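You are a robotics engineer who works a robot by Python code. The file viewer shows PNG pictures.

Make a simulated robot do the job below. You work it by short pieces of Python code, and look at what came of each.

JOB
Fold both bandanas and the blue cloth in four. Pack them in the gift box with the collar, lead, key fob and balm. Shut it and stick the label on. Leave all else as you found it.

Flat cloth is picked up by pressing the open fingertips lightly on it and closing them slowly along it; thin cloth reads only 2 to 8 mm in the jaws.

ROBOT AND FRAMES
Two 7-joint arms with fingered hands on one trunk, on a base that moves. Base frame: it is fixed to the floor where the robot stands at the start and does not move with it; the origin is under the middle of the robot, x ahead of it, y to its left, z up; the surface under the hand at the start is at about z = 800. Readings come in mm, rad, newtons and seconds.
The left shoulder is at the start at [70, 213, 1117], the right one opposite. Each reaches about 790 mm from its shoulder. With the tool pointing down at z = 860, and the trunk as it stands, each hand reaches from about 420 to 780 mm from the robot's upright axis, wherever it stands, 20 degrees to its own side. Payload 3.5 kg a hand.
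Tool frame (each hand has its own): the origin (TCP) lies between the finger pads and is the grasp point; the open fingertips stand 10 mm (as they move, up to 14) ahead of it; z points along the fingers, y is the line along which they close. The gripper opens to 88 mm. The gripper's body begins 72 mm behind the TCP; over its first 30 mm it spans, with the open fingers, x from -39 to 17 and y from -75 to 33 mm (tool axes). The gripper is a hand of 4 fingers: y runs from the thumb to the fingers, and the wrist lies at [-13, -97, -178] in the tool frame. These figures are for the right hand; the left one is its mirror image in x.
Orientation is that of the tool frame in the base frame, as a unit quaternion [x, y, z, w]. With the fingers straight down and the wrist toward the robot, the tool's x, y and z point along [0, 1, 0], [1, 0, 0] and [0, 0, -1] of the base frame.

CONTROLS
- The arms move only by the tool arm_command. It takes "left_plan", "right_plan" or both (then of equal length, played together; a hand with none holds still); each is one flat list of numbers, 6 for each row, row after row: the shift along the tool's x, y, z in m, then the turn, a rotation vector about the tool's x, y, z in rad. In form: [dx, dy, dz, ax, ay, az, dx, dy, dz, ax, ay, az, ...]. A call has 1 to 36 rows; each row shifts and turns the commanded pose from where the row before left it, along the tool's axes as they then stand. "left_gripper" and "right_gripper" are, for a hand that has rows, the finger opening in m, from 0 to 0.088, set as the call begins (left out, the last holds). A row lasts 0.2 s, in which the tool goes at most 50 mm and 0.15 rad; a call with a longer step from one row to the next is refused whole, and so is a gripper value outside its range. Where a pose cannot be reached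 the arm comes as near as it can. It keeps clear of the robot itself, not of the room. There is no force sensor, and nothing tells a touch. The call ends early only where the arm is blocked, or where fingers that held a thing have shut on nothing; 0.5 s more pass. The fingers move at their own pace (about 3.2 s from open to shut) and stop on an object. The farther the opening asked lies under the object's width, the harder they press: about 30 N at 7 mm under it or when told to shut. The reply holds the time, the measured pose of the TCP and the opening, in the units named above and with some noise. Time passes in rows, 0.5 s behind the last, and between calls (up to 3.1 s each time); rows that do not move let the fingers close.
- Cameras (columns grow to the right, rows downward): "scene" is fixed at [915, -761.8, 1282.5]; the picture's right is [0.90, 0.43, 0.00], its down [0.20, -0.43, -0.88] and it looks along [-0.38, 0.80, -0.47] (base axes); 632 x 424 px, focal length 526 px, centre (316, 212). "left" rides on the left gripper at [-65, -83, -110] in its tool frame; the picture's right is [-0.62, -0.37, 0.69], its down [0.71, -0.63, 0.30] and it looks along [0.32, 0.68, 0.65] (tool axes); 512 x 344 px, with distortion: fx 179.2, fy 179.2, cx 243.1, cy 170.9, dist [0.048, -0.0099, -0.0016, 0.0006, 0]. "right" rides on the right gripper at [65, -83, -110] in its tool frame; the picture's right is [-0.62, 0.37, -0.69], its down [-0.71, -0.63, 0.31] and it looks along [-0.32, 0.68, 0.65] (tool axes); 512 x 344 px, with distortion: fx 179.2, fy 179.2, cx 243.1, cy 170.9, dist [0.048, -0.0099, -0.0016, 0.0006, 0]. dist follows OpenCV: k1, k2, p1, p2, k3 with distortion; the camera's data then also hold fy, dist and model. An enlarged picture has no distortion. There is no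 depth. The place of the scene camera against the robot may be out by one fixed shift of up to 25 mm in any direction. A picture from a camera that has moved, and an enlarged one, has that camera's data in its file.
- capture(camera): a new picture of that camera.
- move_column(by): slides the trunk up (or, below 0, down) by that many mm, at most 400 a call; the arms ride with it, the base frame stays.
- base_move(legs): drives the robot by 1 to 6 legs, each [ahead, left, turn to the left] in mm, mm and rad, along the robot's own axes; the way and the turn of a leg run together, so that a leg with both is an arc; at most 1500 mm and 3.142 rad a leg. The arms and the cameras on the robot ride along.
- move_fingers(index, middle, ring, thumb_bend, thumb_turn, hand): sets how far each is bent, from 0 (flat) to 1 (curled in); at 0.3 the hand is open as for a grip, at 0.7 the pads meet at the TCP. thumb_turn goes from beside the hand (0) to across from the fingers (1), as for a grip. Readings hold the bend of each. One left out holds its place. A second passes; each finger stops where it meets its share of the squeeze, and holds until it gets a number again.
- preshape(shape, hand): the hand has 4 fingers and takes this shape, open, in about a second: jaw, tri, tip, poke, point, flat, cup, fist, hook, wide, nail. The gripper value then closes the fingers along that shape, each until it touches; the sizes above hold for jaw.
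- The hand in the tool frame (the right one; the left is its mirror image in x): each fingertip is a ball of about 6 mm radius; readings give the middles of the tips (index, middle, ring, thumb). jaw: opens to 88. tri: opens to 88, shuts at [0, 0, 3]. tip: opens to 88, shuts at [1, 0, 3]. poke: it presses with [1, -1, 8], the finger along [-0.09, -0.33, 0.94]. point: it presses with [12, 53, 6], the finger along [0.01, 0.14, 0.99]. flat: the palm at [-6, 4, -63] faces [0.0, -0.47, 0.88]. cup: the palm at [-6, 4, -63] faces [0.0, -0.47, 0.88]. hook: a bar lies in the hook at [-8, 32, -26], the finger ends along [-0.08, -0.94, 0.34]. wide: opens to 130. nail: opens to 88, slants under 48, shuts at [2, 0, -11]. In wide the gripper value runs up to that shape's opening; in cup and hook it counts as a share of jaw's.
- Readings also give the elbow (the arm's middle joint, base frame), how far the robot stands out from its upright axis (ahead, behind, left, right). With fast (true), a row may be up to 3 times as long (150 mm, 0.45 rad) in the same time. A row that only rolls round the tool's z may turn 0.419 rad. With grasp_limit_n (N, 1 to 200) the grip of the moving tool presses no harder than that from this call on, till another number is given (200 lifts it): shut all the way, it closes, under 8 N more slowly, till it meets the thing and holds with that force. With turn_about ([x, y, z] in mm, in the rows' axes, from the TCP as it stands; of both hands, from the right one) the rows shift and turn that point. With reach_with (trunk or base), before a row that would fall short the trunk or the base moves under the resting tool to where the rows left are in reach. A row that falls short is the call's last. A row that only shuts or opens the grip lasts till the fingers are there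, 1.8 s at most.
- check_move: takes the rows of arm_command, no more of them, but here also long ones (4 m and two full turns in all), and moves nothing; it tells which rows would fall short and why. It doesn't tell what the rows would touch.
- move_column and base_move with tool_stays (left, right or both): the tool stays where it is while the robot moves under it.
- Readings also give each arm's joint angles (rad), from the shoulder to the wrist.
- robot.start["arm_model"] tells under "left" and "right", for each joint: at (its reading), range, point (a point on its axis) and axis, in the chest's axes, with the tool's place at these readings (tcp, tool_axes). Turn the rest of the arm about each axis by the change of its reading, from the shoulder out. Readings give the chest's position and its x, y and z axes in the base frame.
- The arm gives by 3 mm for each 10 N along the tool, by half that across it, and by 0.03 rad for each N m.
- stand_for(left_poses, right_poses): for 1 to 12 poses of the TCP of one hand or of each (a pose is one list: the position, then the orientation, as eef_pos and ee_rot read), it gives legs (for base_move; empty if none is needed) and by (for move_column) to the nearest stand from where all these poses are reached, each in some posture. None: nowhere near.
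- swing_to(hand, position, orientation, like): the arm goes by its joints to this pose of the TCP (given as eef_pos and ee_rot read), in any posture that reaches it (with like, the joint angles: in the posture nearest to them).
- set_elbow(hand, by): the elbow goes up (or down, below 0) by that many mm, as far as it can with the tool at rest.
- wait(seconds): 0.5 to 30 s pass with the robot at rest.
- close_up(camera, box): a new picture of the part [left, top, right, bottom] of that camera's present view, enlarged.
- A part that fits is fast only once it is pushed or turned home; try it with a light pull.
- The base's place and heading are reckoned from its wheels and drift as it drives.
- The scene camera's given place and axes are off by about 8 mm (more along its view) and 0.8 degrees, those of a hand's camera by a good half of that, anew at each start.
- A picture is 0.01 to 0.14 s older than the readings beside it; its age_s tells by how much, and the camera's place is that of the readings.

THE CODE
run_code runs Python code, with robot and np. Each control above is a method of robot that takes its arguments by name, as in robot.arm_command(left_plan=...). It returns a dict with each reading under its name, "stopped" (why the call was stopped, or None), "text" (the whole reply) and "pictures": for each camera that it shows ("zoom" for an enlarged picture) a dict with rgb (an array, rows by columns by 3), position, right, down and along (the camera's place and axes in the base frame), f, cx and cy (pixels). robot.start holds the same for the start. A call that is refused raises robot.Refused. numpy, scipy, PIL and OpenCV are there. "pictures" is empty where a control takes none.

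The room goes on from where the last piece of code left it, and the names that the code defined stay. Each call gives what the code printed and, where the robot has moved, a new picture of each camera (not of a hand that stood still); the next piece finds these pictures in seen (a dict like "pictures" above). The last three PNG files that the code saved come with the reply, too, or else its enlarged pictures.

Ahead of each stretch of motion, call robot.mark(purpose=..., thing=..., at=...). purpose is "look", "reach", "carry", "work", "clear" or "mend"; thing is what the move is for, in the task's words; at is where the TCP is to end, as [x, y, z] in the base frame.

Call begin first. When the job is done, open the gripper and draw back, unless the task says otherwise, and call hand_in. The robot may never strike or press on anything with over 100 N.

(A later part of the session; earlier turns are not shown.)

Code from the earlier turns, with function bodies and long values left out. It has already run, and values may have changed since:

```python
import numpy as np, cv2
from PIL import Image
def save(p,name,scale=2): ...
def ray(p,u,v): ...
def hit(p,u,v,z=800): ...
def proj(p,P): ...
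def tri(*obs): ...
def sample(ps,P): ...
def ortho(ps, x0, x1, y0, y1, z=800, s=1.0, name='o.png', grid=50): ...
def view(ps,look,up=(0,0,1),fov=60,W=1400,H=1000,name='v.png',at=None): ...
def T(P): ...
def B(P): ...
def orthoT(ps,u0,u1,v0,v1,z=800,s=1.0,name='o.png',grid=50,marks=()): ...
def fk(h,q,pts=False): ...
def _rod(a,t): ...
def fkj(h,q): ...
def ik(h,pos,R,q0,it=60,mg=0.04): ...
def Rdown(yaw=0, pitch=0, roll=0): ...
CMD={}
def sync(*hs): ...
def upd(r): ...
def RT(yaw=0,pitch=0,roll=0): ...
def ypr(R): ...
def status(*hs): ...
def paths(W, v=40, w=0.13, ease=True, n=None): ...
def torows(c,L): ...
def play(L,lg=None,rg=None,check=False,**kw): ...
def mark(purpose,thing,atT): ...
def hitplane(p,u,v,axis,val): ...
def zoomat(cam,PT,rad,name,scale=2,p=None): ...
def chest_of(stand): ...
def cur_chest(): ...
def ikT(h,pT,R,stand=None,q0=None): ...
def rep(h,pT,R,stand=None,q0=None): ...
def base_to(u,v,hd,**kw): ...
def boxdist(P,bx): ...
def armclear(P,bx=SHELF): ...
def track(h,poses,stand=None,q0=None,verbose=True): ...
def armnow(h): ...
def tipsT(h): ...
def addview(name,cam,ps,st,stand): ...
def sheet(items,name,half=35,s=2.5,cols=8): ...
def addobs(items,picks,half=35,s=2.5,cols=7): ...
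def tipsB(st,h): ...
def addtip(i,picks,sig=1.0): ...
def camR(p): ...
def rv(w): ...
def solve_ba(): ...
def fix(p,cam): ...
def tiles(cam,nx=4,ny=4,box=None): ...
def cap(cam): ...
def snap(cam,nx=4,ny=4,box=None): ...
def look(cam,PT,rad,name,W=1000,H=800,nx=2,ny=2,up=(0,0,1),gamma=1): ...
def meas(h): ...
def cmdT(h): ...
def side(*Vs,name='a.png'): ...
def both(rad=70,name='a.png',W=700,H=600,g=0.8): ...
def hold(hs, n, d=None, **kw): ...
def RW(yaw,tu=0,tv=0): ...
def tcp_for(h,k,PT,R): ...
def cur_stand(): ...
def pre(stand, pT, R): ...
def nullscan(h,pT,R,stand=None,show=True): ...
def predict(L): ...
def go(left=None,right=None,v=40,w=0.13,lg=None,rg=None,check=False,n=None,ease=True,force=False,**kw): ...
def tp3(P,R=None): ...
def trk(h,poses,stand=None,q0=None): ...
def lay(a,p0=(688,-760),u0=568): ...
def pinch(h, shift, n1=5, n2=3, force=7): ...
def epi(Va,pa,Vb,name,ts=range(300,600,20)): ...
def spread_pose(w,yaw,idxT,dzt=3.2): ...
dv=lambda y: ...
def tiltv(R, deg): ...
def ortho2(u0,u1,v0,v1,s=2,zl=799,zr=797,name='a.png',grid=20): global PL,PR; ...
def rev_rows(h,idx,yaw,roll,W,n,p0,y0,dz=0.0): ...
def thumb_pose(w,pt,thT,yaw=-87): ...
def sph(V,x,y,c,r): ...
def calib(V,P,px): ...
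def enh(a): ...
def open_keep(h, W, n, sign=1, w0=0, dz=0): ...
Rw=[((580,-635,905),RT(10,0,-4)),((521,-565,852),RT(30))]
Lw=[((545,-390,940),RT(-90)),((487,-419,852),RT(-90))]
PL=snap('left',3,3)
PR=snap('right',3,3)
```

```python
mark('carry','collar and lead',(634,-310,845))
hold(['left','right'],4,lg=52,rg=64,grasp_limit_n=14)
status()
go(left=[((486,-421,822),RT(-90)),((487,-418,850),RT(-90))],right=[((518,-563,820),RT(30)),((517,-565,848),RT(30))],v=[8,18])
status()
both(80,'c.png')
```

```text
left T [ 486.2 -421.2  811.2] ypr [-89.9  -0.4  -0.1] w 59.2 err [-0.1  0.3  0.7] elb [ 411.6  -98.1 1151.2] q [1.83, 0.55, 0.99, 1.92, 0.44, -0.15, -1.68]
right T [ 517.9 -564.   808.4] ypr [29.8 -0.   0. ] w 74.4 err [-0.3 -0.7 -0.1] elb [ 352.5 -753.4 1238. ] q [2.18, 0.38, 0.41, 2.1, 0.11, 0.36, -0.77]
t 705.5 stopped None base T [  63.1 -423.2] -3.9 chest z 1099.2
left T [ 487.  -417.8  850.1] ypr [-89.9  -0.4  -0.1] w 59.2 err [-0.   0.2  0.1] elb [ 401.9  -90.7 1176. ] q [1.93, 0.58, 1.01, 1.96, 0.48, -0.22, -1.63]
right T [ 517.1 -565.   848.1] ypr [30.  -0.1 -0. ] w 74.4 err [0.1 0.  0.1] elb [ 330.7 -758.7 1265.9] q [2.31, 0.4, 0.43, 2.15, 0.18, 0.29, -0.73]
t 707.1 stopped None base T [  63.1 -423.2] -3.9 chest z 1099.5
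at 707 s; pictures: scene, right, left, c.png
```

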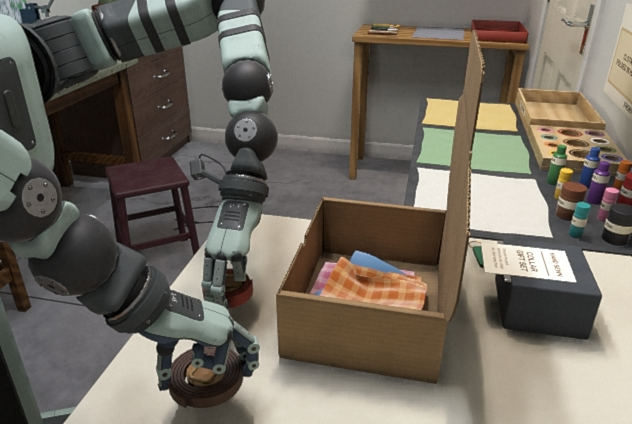

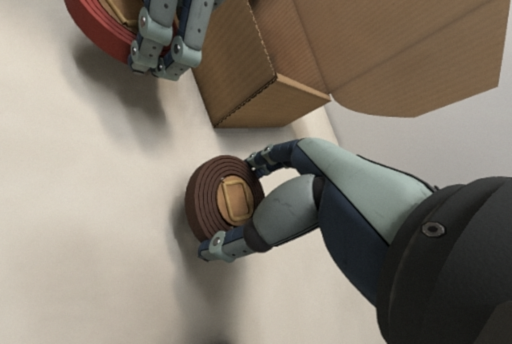

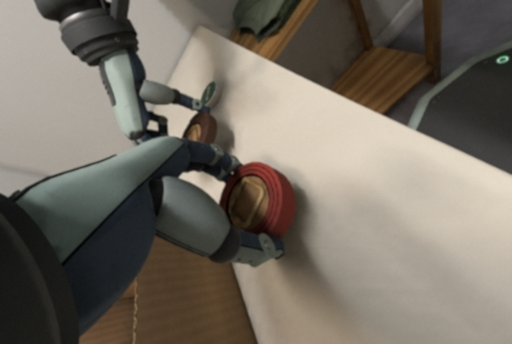

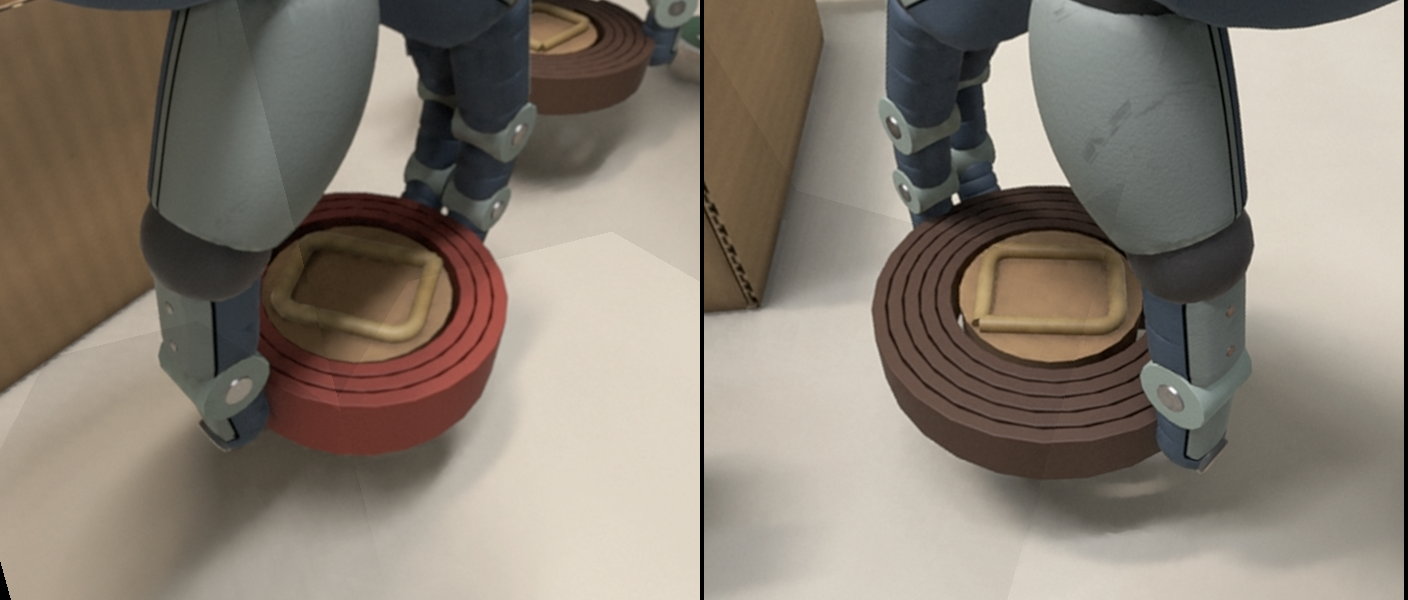

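```python
Rg=RT(-90)
Lw=[((500,-400,915),Rg),((580,-350,938),Rg),((640,-320,910),Rg),((642,-318,850),Rg),((642,-318,829),Rg)]
Rw=[((517,-570,895),RT(32)),((522,-570,925),RT(35)),((530,-565,938),RT(38)),((538,-560,942),RT(40)),((540,-558,942),RT(40))]
go(left=Lw,right=Rw,v=[32,36,32,24,9],check=True)
go(left=Lw,right=Rw,v=[32,36,32,24,9])
status()
Vs=look('scene',(660,-330,840),130,'a.png',W=1000,H=800,nx=2,ny=2,gamma=0.8)
Vl=look('left',T(meas('left')[0]),90,'b.png',W=1000,H=800,nx=2,ny=2,gamma=0.7)
```

```text
left {'shelf': 498, 'wing': 109, 'lid': 109} ik miss 0
right {'shelf': 141, 'wing': 263, 'lid': 291} ik miss 0
13 rows: every row is in reach
left T [ 642.3 -318.4  829.2] ypr [-89.9  -0.3  -0.2] w 59.2 err [ 0.3 -0.4  0.2] elb [ 419.  -114.2 1147.1] q [1.81, 0.49, 0.85, 1.2, 0.42, -0.77, -1.96]
right T [ 539.5 -558.   942.3] ypr [40.  -0.   0.4] w 74.4 err [-0.5 -0.   0.3] elb [ 287.4 -764.2 1307.9] q [2.52, 0.43, 0.47, 2.04, 0.18, -0.1, -0.81]
t 709.9 stopped None base T [  63.1 -423.2] -3.9 chest z 1100.8
at 710 s; pictures: scene, right, left, a.png, b.png
```

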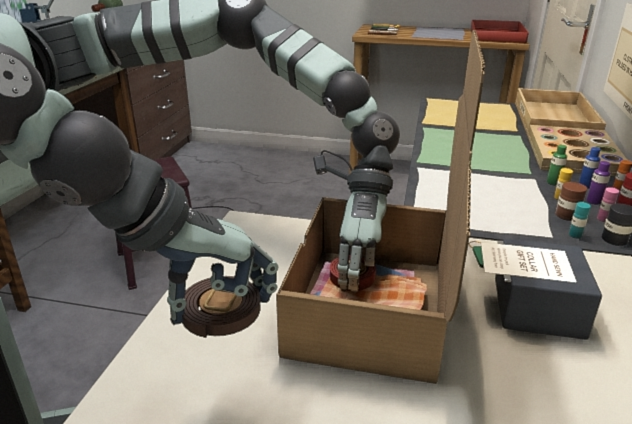

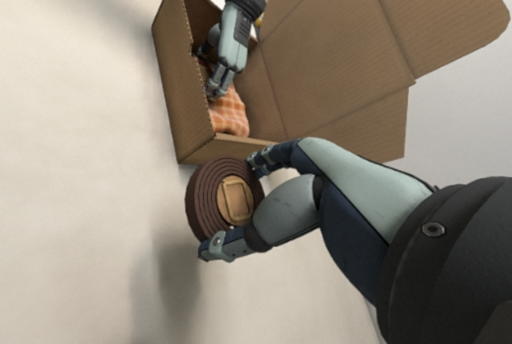

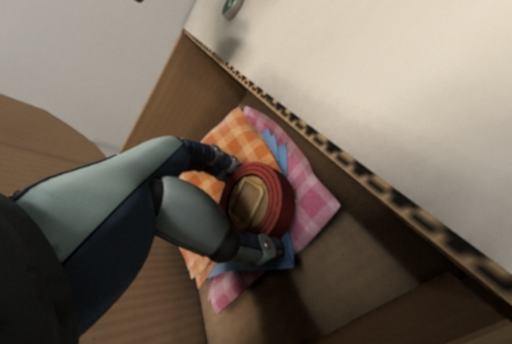

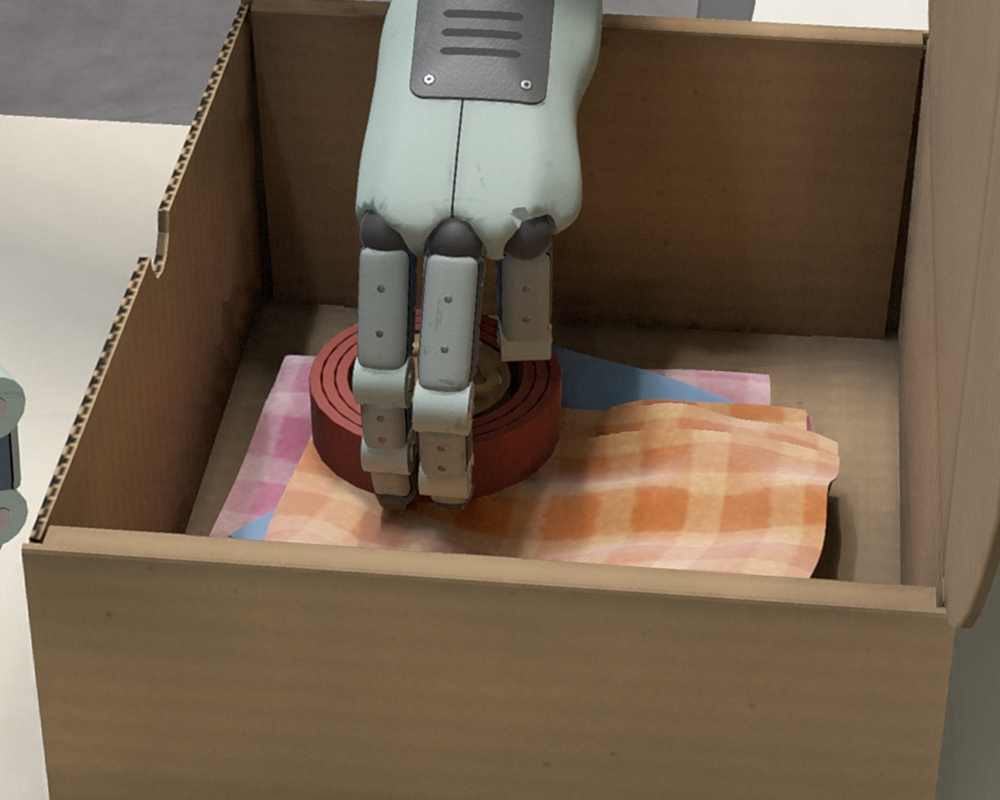

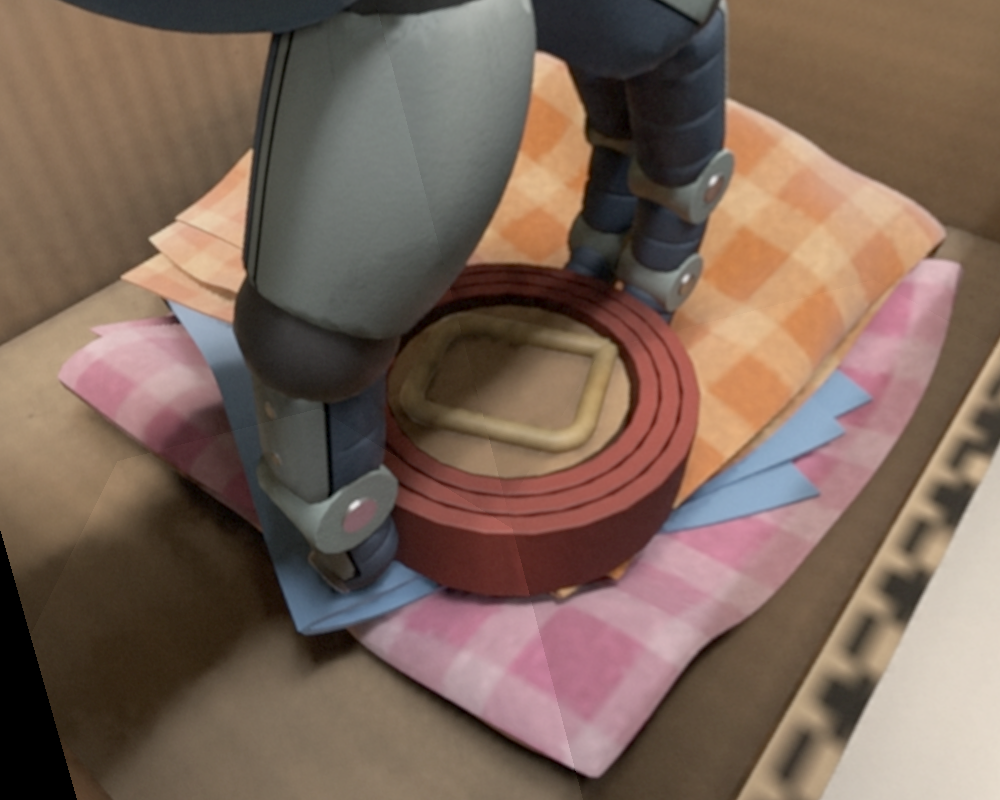

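```python
Vs=look('scene',(835,-185,800),70,None,W=1000,H=800,nx=1,ny=1,gamma=0.8)
def hitT(V,x,y,z):
    o,d=ray(V,x,y);return T(o+d*(z-o[2])/d[2])
for n,(x,y,z) in {'ring left':(333,275,803),'ring far':(415,232,803),'body far-left corner top':(385,297,807),'body near-left top':(487,482,807),'body near-left bottom':(497,522,799),'far edge':(470,278,807),'table edge a':(330,210,799),'table edge b':(635,188,799)}.items(): print(n,hitT(Vs,x,y,z).round())
Vr=look('right',(768,-350,1050),330,'a.png',W=1200,H=1100,nx=3,ny=3,gamma=0.8)
Vs2=look('scene',(830,-300,1000),260,'b.png',W=1100,H=1100,nx=3,ny=3,gamma=0.8)
```

```text
ring left [ 815. -152.  803.]
ring far [ 829. -142.  803.]
body far-left corner top [ 821. -166.  807.]
body near-left top [ 829. -217.  807.]
body near-left bottom [ 830. -215.  799.]
far edge [ 834. -163.  807.]
table edge a [ 818. -127.  799.]
table edge b [ 863. -127.  799.]
at 710 s; pictures: a.png, b.png
```

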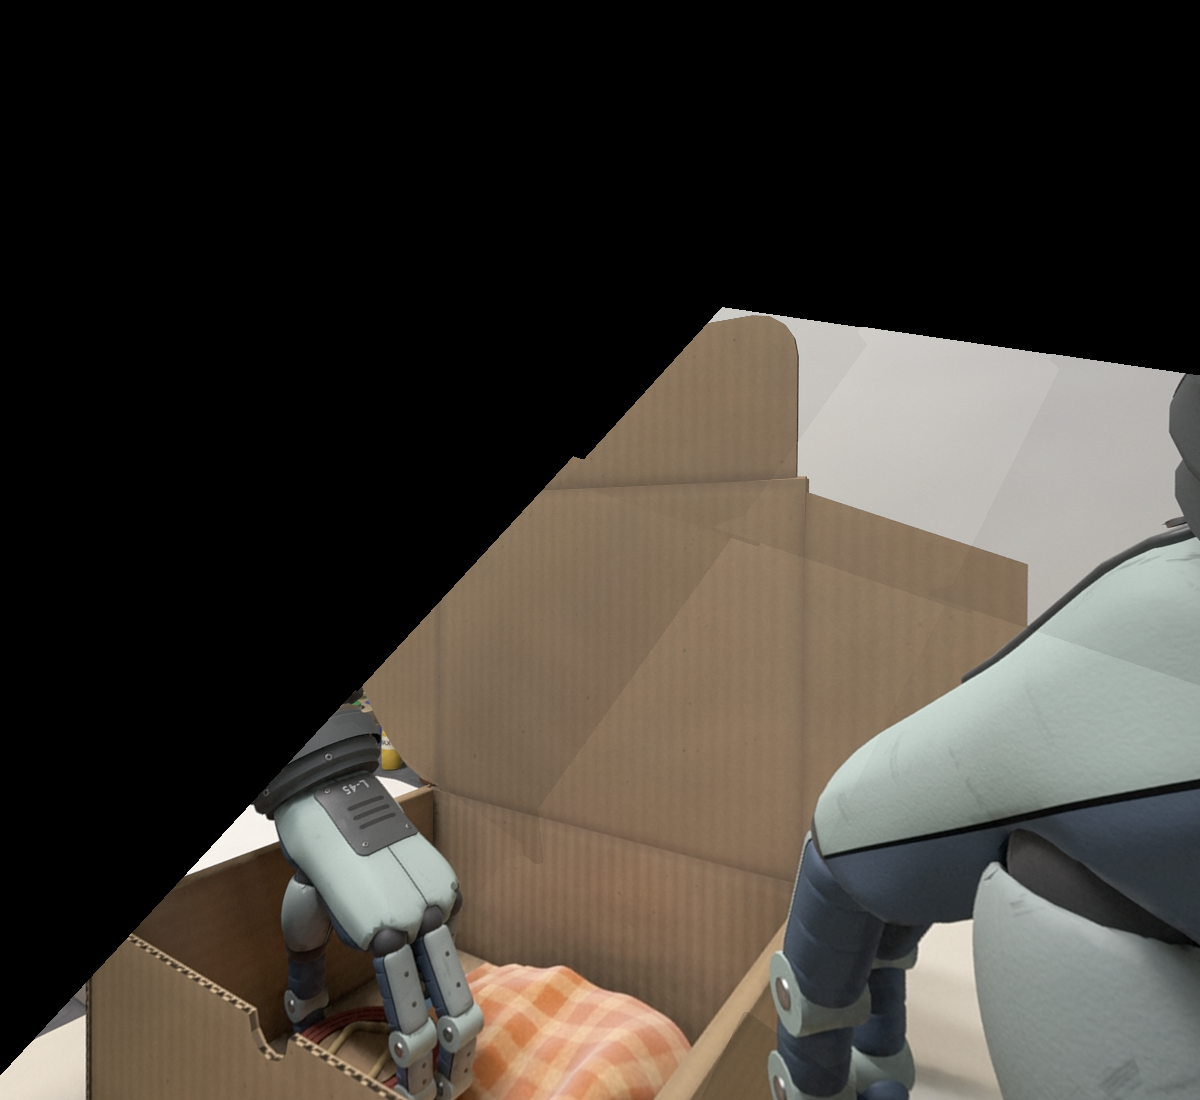

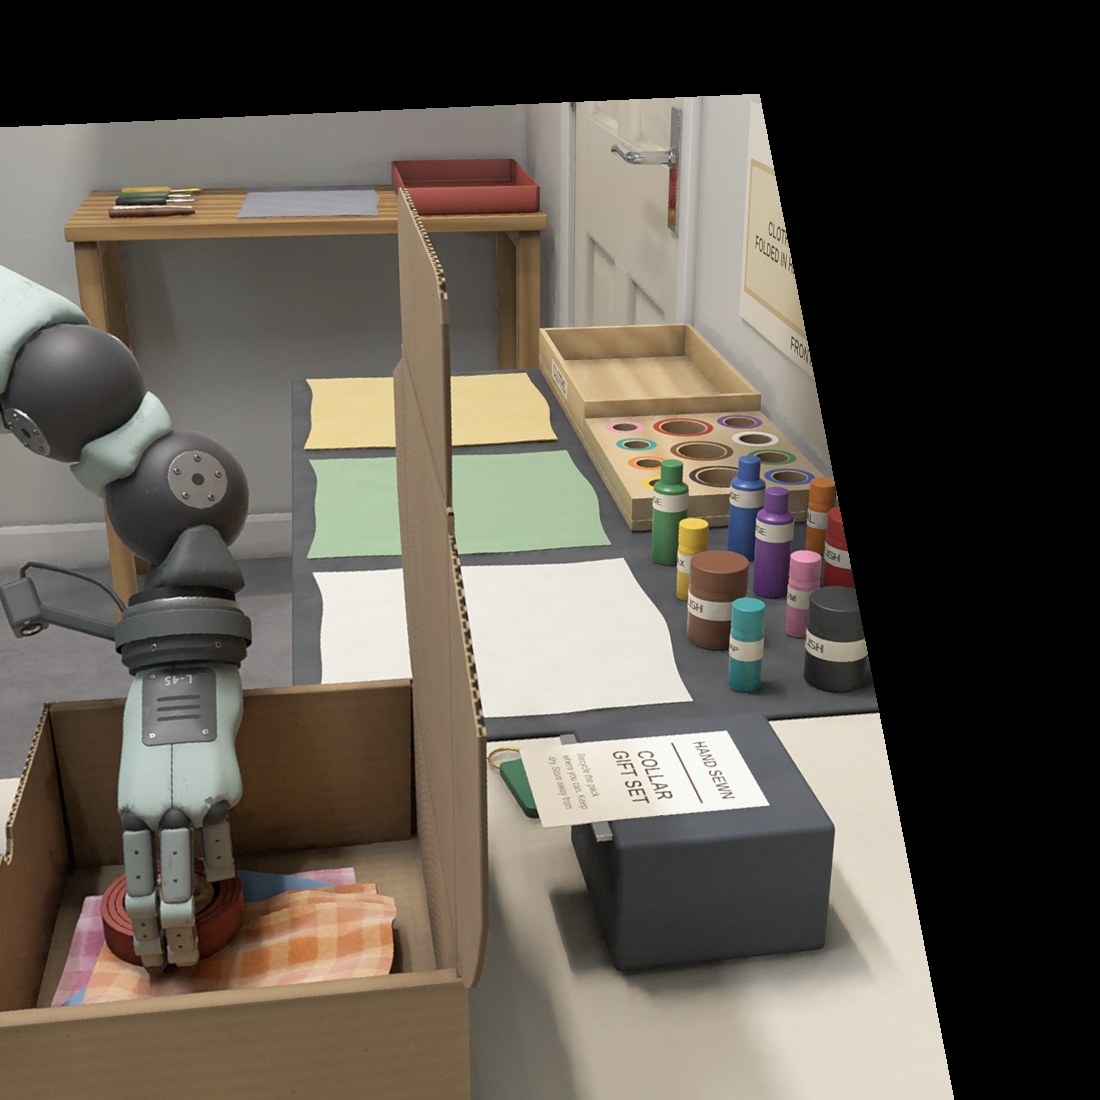

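```python
mark('clear','collar',(642,-318,925))
p=T(CMD['left'][0]);Rg=RT(-90)
play({'left':[(B(p+[0,0,dz]),Rg) for dz in (-1.5,-2.5,-2.5,2,14,38,68,92)]},lg=76)
status()
mark('carry','lead',(647,-402,830))
Lw=[((625,-265,945),RT(-80)),((605,-190,945),RT(-55)),((595,-140,935),RT(-32)),((594,-130,930),RT(-26)),((594,-128,930),RT(-25))]
Rw=[((560,-530,945),RT(42)),((610,-455,945),RT(46)),((645,-405,915),RT(50)),((647,-403,850),RT(50)),((647,-403,829),RT(50))]
go(left=Lw,right=Rw,v=[36,36,32,24,9],check=True)
```

```text
left T [ 642.3 -318.1  921.6] ypr [-89.9  -0.3  -0.2] w 77.2 err [ 0.3 -0.1  0.6] elb [ 403.6 -109.6 1197.1] q [2.0, 0.5, 0.89, 1.24, 0.56, -0.87, -1.93]
right T [ 539.4 -558.1  942.3] ypr [39.9 -0.   0.4] w 73.2 err [-0.6 -0.1  0.3] elb [ 288.3 -764.4 1307.9] q [2.52, 0.43, 0.47, 2.04, 0.18, -0.1, -0.81]
t 712.0 stopped None base T [  63.1 -423.2] -3.9 chest z 1101.2
left {'shelf': 619, 'wing': 118, 'lid': 118} ik miss 0
right {'shelf': 158, 'wing': 144, 'lid': 144} ik miss 0
15 rows: every row is in reach
at 712 s; pictures: scene, left
```

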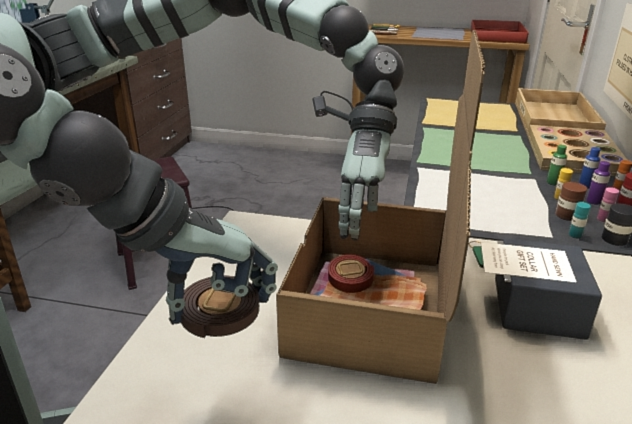

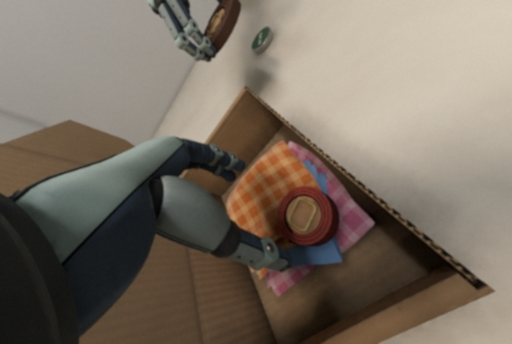

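```python
Rw=[((560,-530,945),RT(42)),((608,-455,945),RT(46)),((642,-404,915),RT(50)),((644,-402,850),RT(50)),((644,-402,827),RT(50))]
go(left=Lw,right=Rw,v=[36,36,32,24,9])
status()
Vs=look('scene',(660,-380,860),130,'a.png',W=1000,H=800,nx=2,ny=2,gamma=0.8)
Vr=look('right',T(meas('right')[0]),100,'b.png',W=1000,H=800,nx=2,ny=2,gamma=0.7)
Vl=look('left',(800,-190,880),200,'c.png',W=1200,H=1000,nx=3,ny=3,gamma=0.8)
```

```text
left T [ 593.6 -128.   930.8] ypr [-25.3  -0.5  -0.1] w 77.2 err [-0.4 -0.   0.8] elb [ 268.5   42.7 1176. ] q [2.33, 1.19, 0.85, 1.85, 0.87, -0.08, -1.26]
right T [ 643.7 -401.1  827.6] ypr [49.9  0.4 -0. ] w 72.8 err [-0.3  0.9  0.6] elb [ 399.2 -623.1 1186. ] q [1.95, -0.07, 0.57, 1.28, 0.07, -0.21, -0.81]
t 715.9 stopped None base T [  63.1 -423.2] -3.9 chest z 1100.9
at 716 s; pictures: scene, right, left, a.png, b.png, c.png
```

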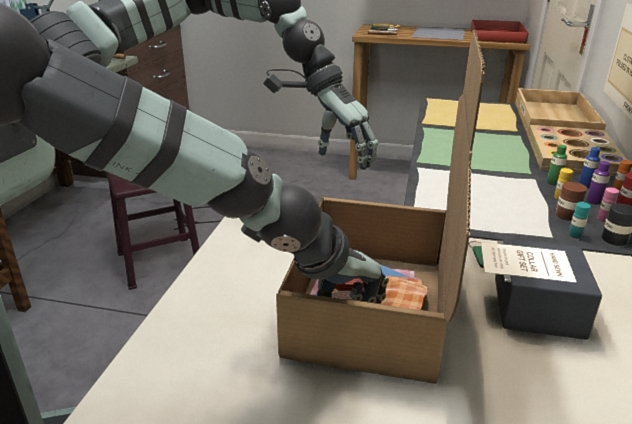

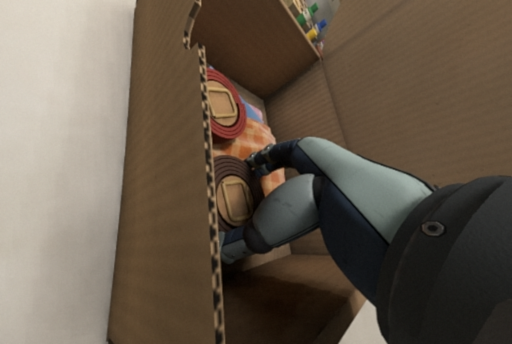

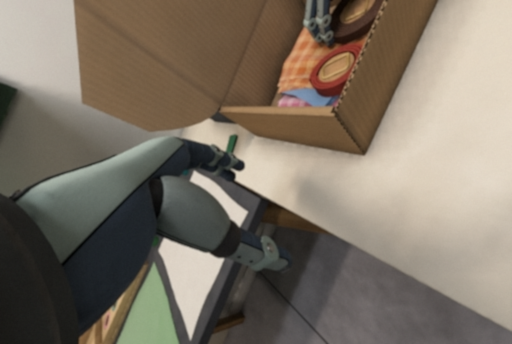

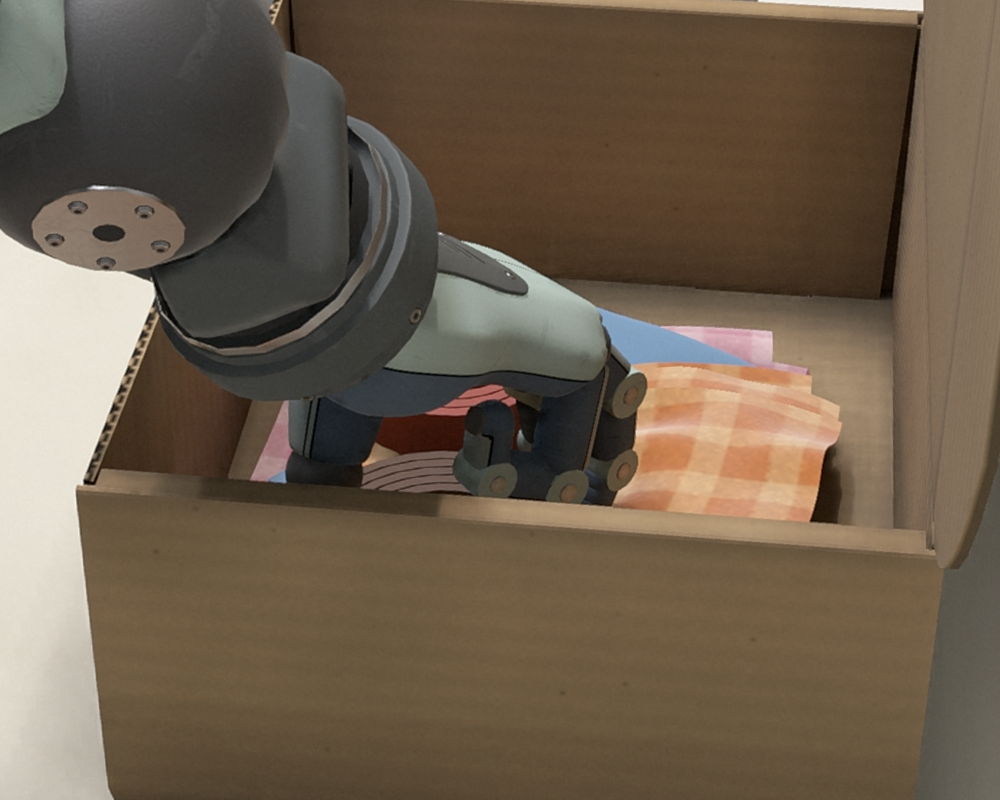

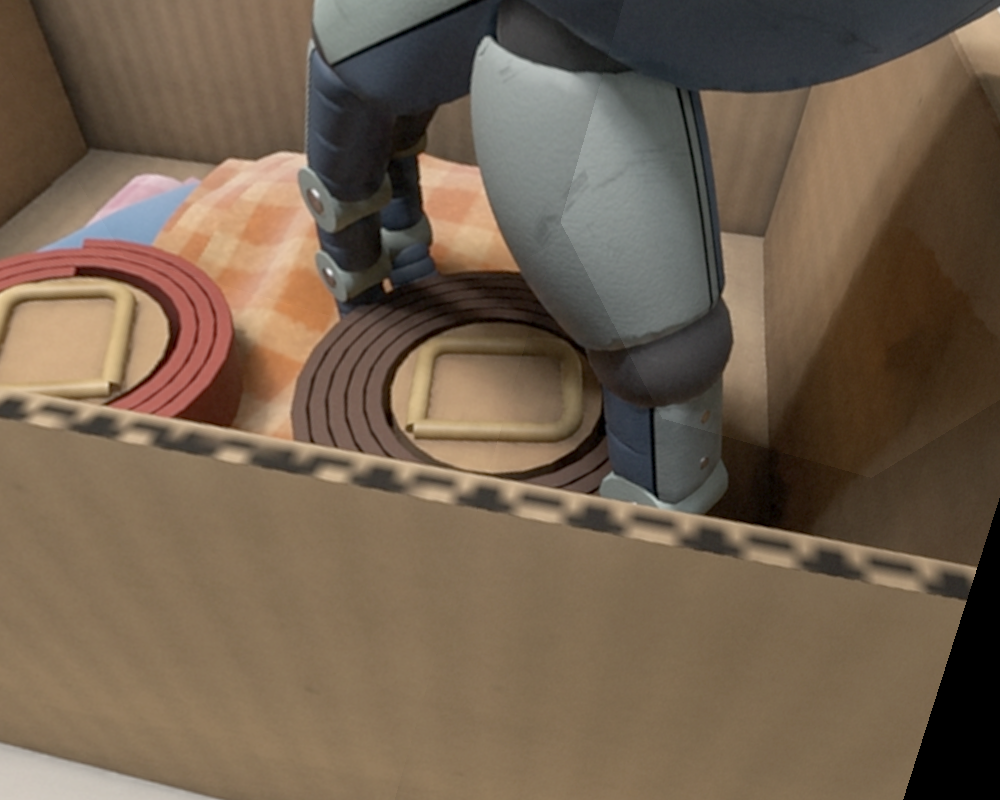

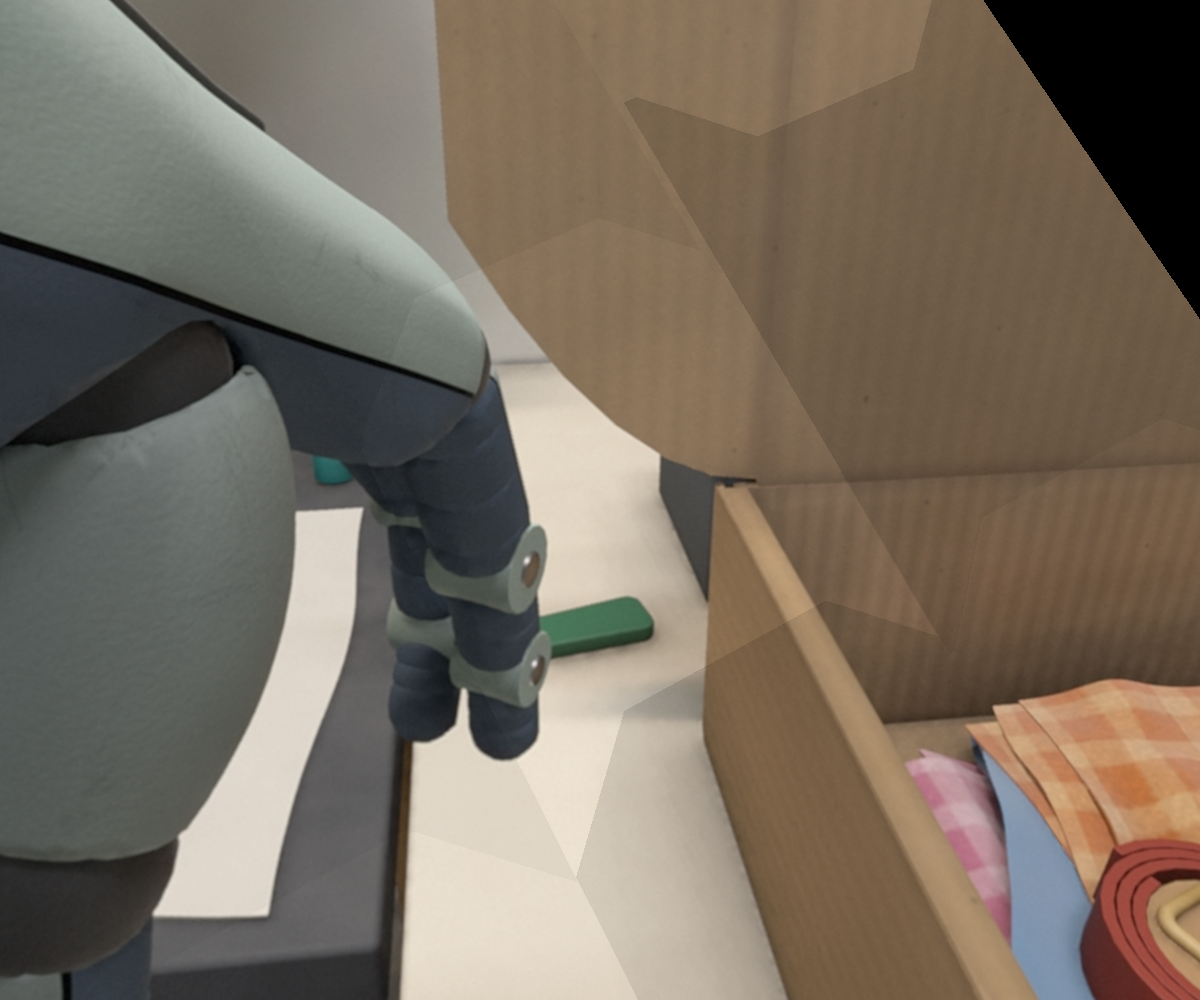

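```python
def hitU(V,x,y,u):
    o,d=ray(V,x,y);oT=T(o);dT=T(o+d)-oT;return oT+dT*(u-oT[0])/dT[0]
for n,(x,y) in {'hinge corner':(752,482),'wing bottom':(715,477),'w1':(660,452),'w2':(612,422),'w3':(550,362),'w4':(500,295),'wing outer low':(448,218),'outer up':(436,5),'crease top':(795,5),'hinge right':(1195,465)}.items(): print(n,hitU(Vl,x,y,767).round())
for n,(x,y,z) in {'fob far right top':(635,597,807),'fob near right top':(652,622,807),'fob near right bottom':(650,638,799),'fob far left':(543,617,807),'fob near left top':(552,641,807),'fob near left bot':(553,657,799),'disp corner':(660,492,799),'disp near':(707,597,799),'box back left bottom':(705,735,799),'box back left top':(716,487,900),'table edge':(410,800,799)}.items(): print(n,hitT(Vl,x,y,z).round())
Vl2=look('left',(767,-300,1050),200,'a.png',W=1000,H=1000,nx=3,ny=3,gamma=0.8)
Vs2=look('scene',(890,-290,860),110,'b.png',W=1200,H=900,nx=3,ny=3,gamma=0.8)
```

```text
hinge corner [ 767. -232.  900.]
wing bottom [ 767. -220.  902.]
w1 [ 767. -203.  912.]
w2 [ 767. -189.  922.]
w3 [ 767. -172.  941.]
w4 [ 767. -159.  960.]
wing outer low [ 767. -147.  981.]
outer up [ 767. -147. 1030.]
crease top [ 767. -234. 1030.]
hinge right [ 767. -377.  897.]
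fob far right top [ 853. -211.  807.]
fob near right top [ 833. -215.  807.]
fob near right bottom [ 834. -215.  799.]
fob far left [ 843. -172.  807.]
fob near left top [ 825. -175.  807.]
fob near left bot [ 826. -175.  799.]
disp corner [ 962. -242.  799.]
disp near [ 861. -244.  799.]
box back left bottom [ 773. -224.  799.]
box back left top [ 765. -220.  900.]
table edge [ 754. -122.  799.]
at 716 s; pictures: a.png, b.png
```

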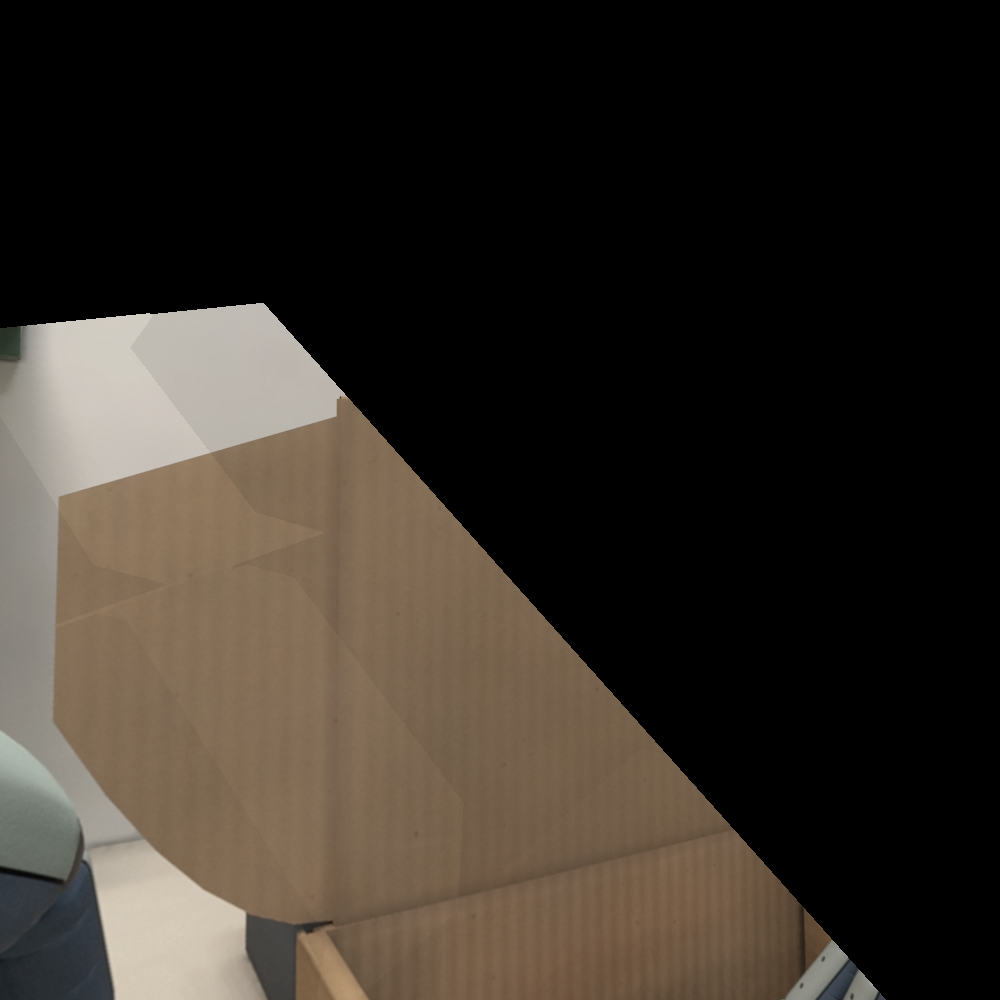

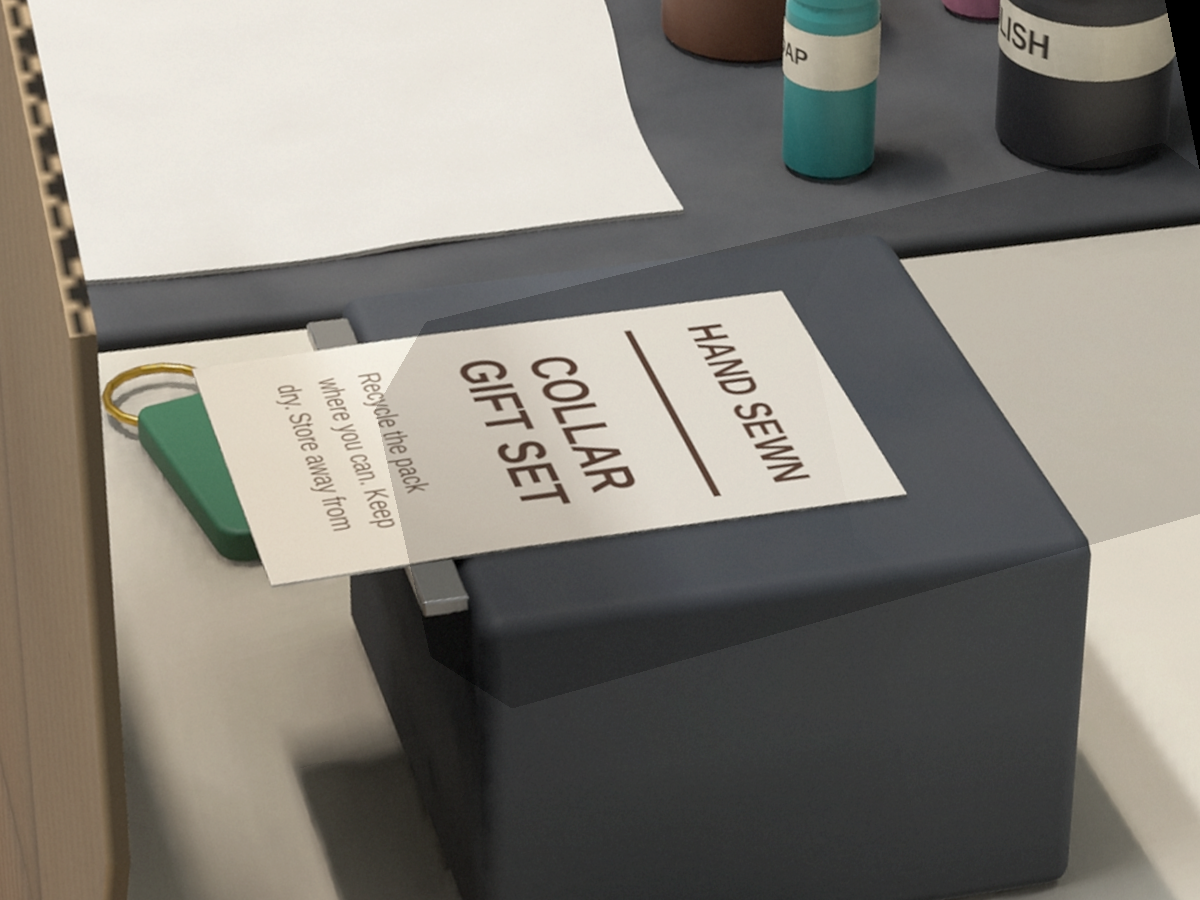

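```python
def handS(h='left',w=30,tri_=False):
    y=6.5+w/2
    S=[(0,y,3,6),(-2,y+4,-12,9),(-4,max(y+8,26),-34,10),(-6,24,-72,12),(10,27,-38,10),(24,24,-42,10),(10,24,-74,12),(26,22,-76,12),(22,0,-45,9),(8,0,-42,9),
       (0,10,-88,19),(20,10,-88,19),(2,-14,-104,21),(19,-14,-104,21),(4,-38,-120,24),(17,-38,-120,24),
       (0,-y,2,6),(0,-y-5,-12,10),(0,-42,-42,13),(0,-48,-68,17),(3,-54,-92,19),
       (11,-62,-138,37),(13,-97,-178,40),(-70,-93,-120,17),(-65,-83,-110,12),(-38,-74,-126,8)]
    S=np.array(S,float)
    if h=='right':S[:,0]*=-1
    return S
def drawS(V,h,S,name):
    im=V['rgb'].copy();p,R=meas(h);o=np.array(V['position'])
    for x,y,z,r in S:
        X=p+R@[x,y,z]+B([-6,-4,-2]);uv=proj(V,X[None])[0];d=np.linalg.norm(X-o)
        if np.all(np.isfinite(uv)):cv2.circle(im,(int(uv[0]),int(uv[1])),int(r*V['f']/d),(0,255,0),1)
    Image.fromarray(im).save(name)
Vs=look('scene',T(meas('left')[0])+[-40,20,110],170,None,W=1000,H=1000,nx=2,ny=2,gamma=0.7)
drawS(Vs,'left',handS('left',77),'a.png')
import matplotlib.path as mpth
```

```text
Traceback (most recent call last):
  File "code315", line 18, in <module>
    import matplotlib.path as mpth
ModuleNotFoundError: No module named 'matplotlib'
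at 716 s; pictures: a.png
```

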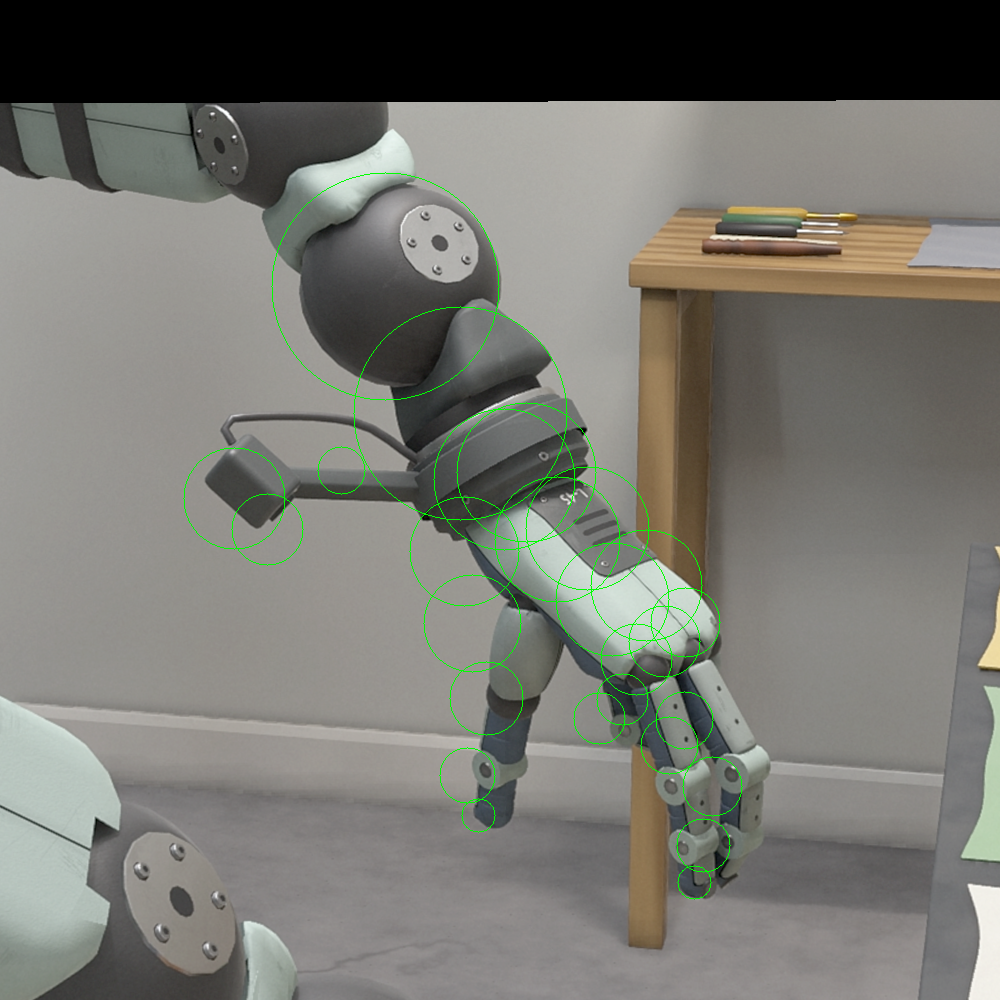

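```python
def handS(h='left',w=30,tri_=False):
    y=6.5+w/2
    S=[(0,y,3,6),(-2,y+4,-12,9),(-4,max(y+8,28),-36,10),(-6,24,-70,11),(10,27,-38,10),(24,24,-42,10),(10,24,-72,11),(26,22,-74,11),(22,-2,-45,9),(8,-2,-42,9),
       (0,10,-82,17),(20,10,-82,17),(2,-12,-97,18),(19,-12,-97,18),(4,-30,-108,21),(17,-30,-108,21),
       (0,-y,2,6),(0,-y-4,-12,10),(0,-max(y,32),-42,12),(0,-34,-66,15),(3,-34,-90,17),
       (11,-48,-122,33),(12,-70,-150,28),(13,-97,-178,37),(-70,-92,-121,16),(-65,-83,-110,11),(-42,-70,-120,7),(-22,-58,-122,7)]
    S=np.array(S,float)
    if h=='right':S[:,0]*=-1
    return S
WING=np.array([(-232,900),(-220,902),(-203,912),(-189,922),(-172,941),(-159,960),(-147,981),(-147,1062),(-234,1092),(-234,1190),(-470,1190),(-470,1092),(-557,1062),(-557,981),(-515,922),(-472,900)],np.float32)
def boxd(P,lo,hi): return np.linalg.norm(np.maximum(0,np.maximum(np.array(lo)-P,P-np.array(hi))),axis=-1)
def clr_fob(pT,R,w=30,extra=None):
    S=handS('left',w);P=T(B(pT)+S[:,:3]@R.T);r=S[:,3]
    dw=np.array([max(0,-cv2.pointPolygonTest(WING,(float(p[1]),float(p[2])),True)) for p in P])
    out={'wing':np.hypot(dw,P[:,0]-768)-r,'box':boxd(P,(575,-482,790),(772,-221,900))-r,'disp':boxd(P,(855,-380,790),(990,-240,880))-r,'label':boxd(P,(815,-365,872),(960,-262,880))-r}
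    tb=P[:,2]-r-798.5;tb[[0,16]]=99;out['table']=tb
    return {k:(round(float(v.min())),int(v.argmin())) for k,v in out.items()}
for yaw in (12,0,-12,-25,-35):
    for roll in (-25,-35,-45):
        for pitch in (0,6):
            R=RT(yaw,pitch,roll);c=clr_fob((837,-187,808),R)
            print(yaw,pitch,roll,c,'j5',T(B((837,-187,808))+R@[13,-140,-235]).round())
```

```text
12 0 -25 {'wing': (-5, 26), 'box': (24, 25), 'disp': (50, 0), 'label': (78, 18), 'table': (10, 17)} j5 [ 677. -107. 1015.]
12 6 -25 {'wing': (8, 26), 'box': (15, 25), 'disp': (50, 0), 'label': (79, 18), 'table': (8, 17)} j5 [ 656. -112. 1000.]
12 0 -35 {'wing': (3, 25), 'box': (33, 25), 'disp': (50, 0), 'label': (84, 17), 'table': (9, 17)} j5 [670. -74. 993.]
12 6 -35 {'wing': (16, 25), 'box': (24, 25), 'disp': (50, 0), 'label': (85, 17), 'table': (7, 17)} j5 [652. -78. 977.]
12 0 -45 {'wing': (9, 25), 'box': (43, 17), 'disp': (49, 0), 'label': (86, 17), 'table': (8, 17)} j5 [664. -45. 965.]
12 6 -45 {'wing': (21, 25), 'box': (40, 25), 'disp': (49, 0), 'label': (87, 17), 'table': (5, 17)} j5 [648. -48. 949.]
0 0 -25 {'wing': (-4, 26), 'box': (30, 25), 'disp': (46, 0), 'label': (82, 2), 'table': (10, 17)} j5 [ 697.  -76. 1015.]
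0 6 -25 {'wing': (9, 26), 'box': (23, 25), 'disp': (46, 0), 'label': (81, 2), 'table': (8, 17)} j5 [ 676.  -76. 1000.]
0 0 -35 {'wing': (3, 25), 'box': (45, 25), 'disp': (45, 0), 'label': (87, 1), 'table': (9, 17)} j5 [697. -42. 993.]
0 6 -35 {'wing': (17, 25), 'box': (40, 25), 'disp': (45, 0), 'label': (86, 1), 'table': (7, 17)} j5 [678. -42. 977.]
0 0 -45 {'wing': (12, 24), 'box': (48, 17), 'disp': (45, 0), 'label': (89, 1), 'table': (8, 17)} j5 [697. -12. 965.]
0 6 -45 {'wing': (25, 25), 'box': (48, 17), 'disp': (45, 0), 'label': (88, 1), 'table': (5, 17)} j5 [681. -12. 949.]
-12 0 -25 {'wing': (4, 25), 'box': (42, 25), 'disp': (41, 0), 'label': (76, 2), 'table': (10, 17)} j5 [ 723.  -49. 1015.]
-12 6 -25 {'wing': (16, 26), 'box': (38, 25), 'disp': (41, 0), 'label': (75, 2), 'table': (8, 17)} j5 [ 703.  -45. 1000.]
-12 0 -35 {'wing': (5, 24), 'box': (52, 16), 'disp': (41, 0), 'label': (82, 2), 'table': (9, 17)} j5 [730. -16. 993.]
-12 6 -35 {'wing': (20, 25), 'box': (52, 17), 'disp': (41, 0), 'label': (81, 2), 'table': (7, 17)} j5 [712. -12. 977.]
-12 0 -45 {'wing': (18, 24), 'box': (51, 16), 'disp': (40, 0), 'label': (85, 1), 'table': (8, 17)} j5 [737.  14. 965.]
-12 6 -45 {'wing': (32, 24), 'box': (51, 16), 'disp': (40, 0), 'label': (84, 1), 'table': (5, 17)} j5 [721.  17. 949.]
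-25 0 -25 {'wing': (5, 25), 'box': (56, 16), 'disp': (36, 1), 'label': (69, 2), 'table': (10, 17)} j5 [ 757.  -27. 1015.]
-25 6 -25 {'wing': (20, 25), 'box': (56, 17), 'disp': (37, 0), 'label': (69, 2), 'table': (8, 17)} j5 [ 738.  -18. 1000.]
-25 0 -35 {'wing': (11, 24), 'box': (56, 16), 'disp': (36, 0), 'label': (75, 2), 'table': (9, 17)} j5 [772.   4. 993.]
-25 6 -35 {'wing': (26, 24), 'box': (56, 16), 'disp': (36, 0), 'label': (75, 2), 'table': (7, 17)} j5 [755.  12. 977.]
-25 0 -45 {'wing': (30, 24), 'box': (55, 16), 'disp': (36, 0), 'label': (80, 1), 'table': (8, 17)} j5 [784.  31. 965.]
-25 6 -45 {'wing': (42, 24), 'box': (55, 16), 'disp': (36, 0), 'label': (79, 1), 'table': (5, 17)} j5 [770.  38. 949.]
-35 0 -25 {'wing': (8, 24), 'box': (59, 16), 'disp': (32, 1), 'label': (64, 2), 'table': (10, 17)} j5 [ 786.  -16. 1015.]
-35 6 -25 {'wing': (24, 24), 'box': (60, 16), 'disp': (33, 1), 'label': (65, 2), 'table': (8, 17)} j5 [ 769.   -4. 1000.]
-35 0 -35 {'wing': (20, 24), 'box': (59, 16), 'disp': (33, 0), 'label': (69, 2), 'table': (9, 17)} j5 [806.  12. 993.]
-35 6 -35 {'wing': (34, 24), 'box': (59, 16), 'disp': (33, 0), 'label': (70, 2), 'table': (7, 17)} j5 [791.  23. 977.]
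-35 0 -45 {'wing': (41, 24), 'box': (59, 16), 'disp': (33, 0), 'label': (75, 2), 'table': (8, 17)} j5 [823.  37. 965.]
-35 6 -45 {'wing': (52, 24), 'box': (59, 16), 'disp': (33, 0), 'label': (75, 2), 'table': (5, 17)} j5 [810.  46. 949.]
at 716 s; pictures: none, as the robot has not moved
```

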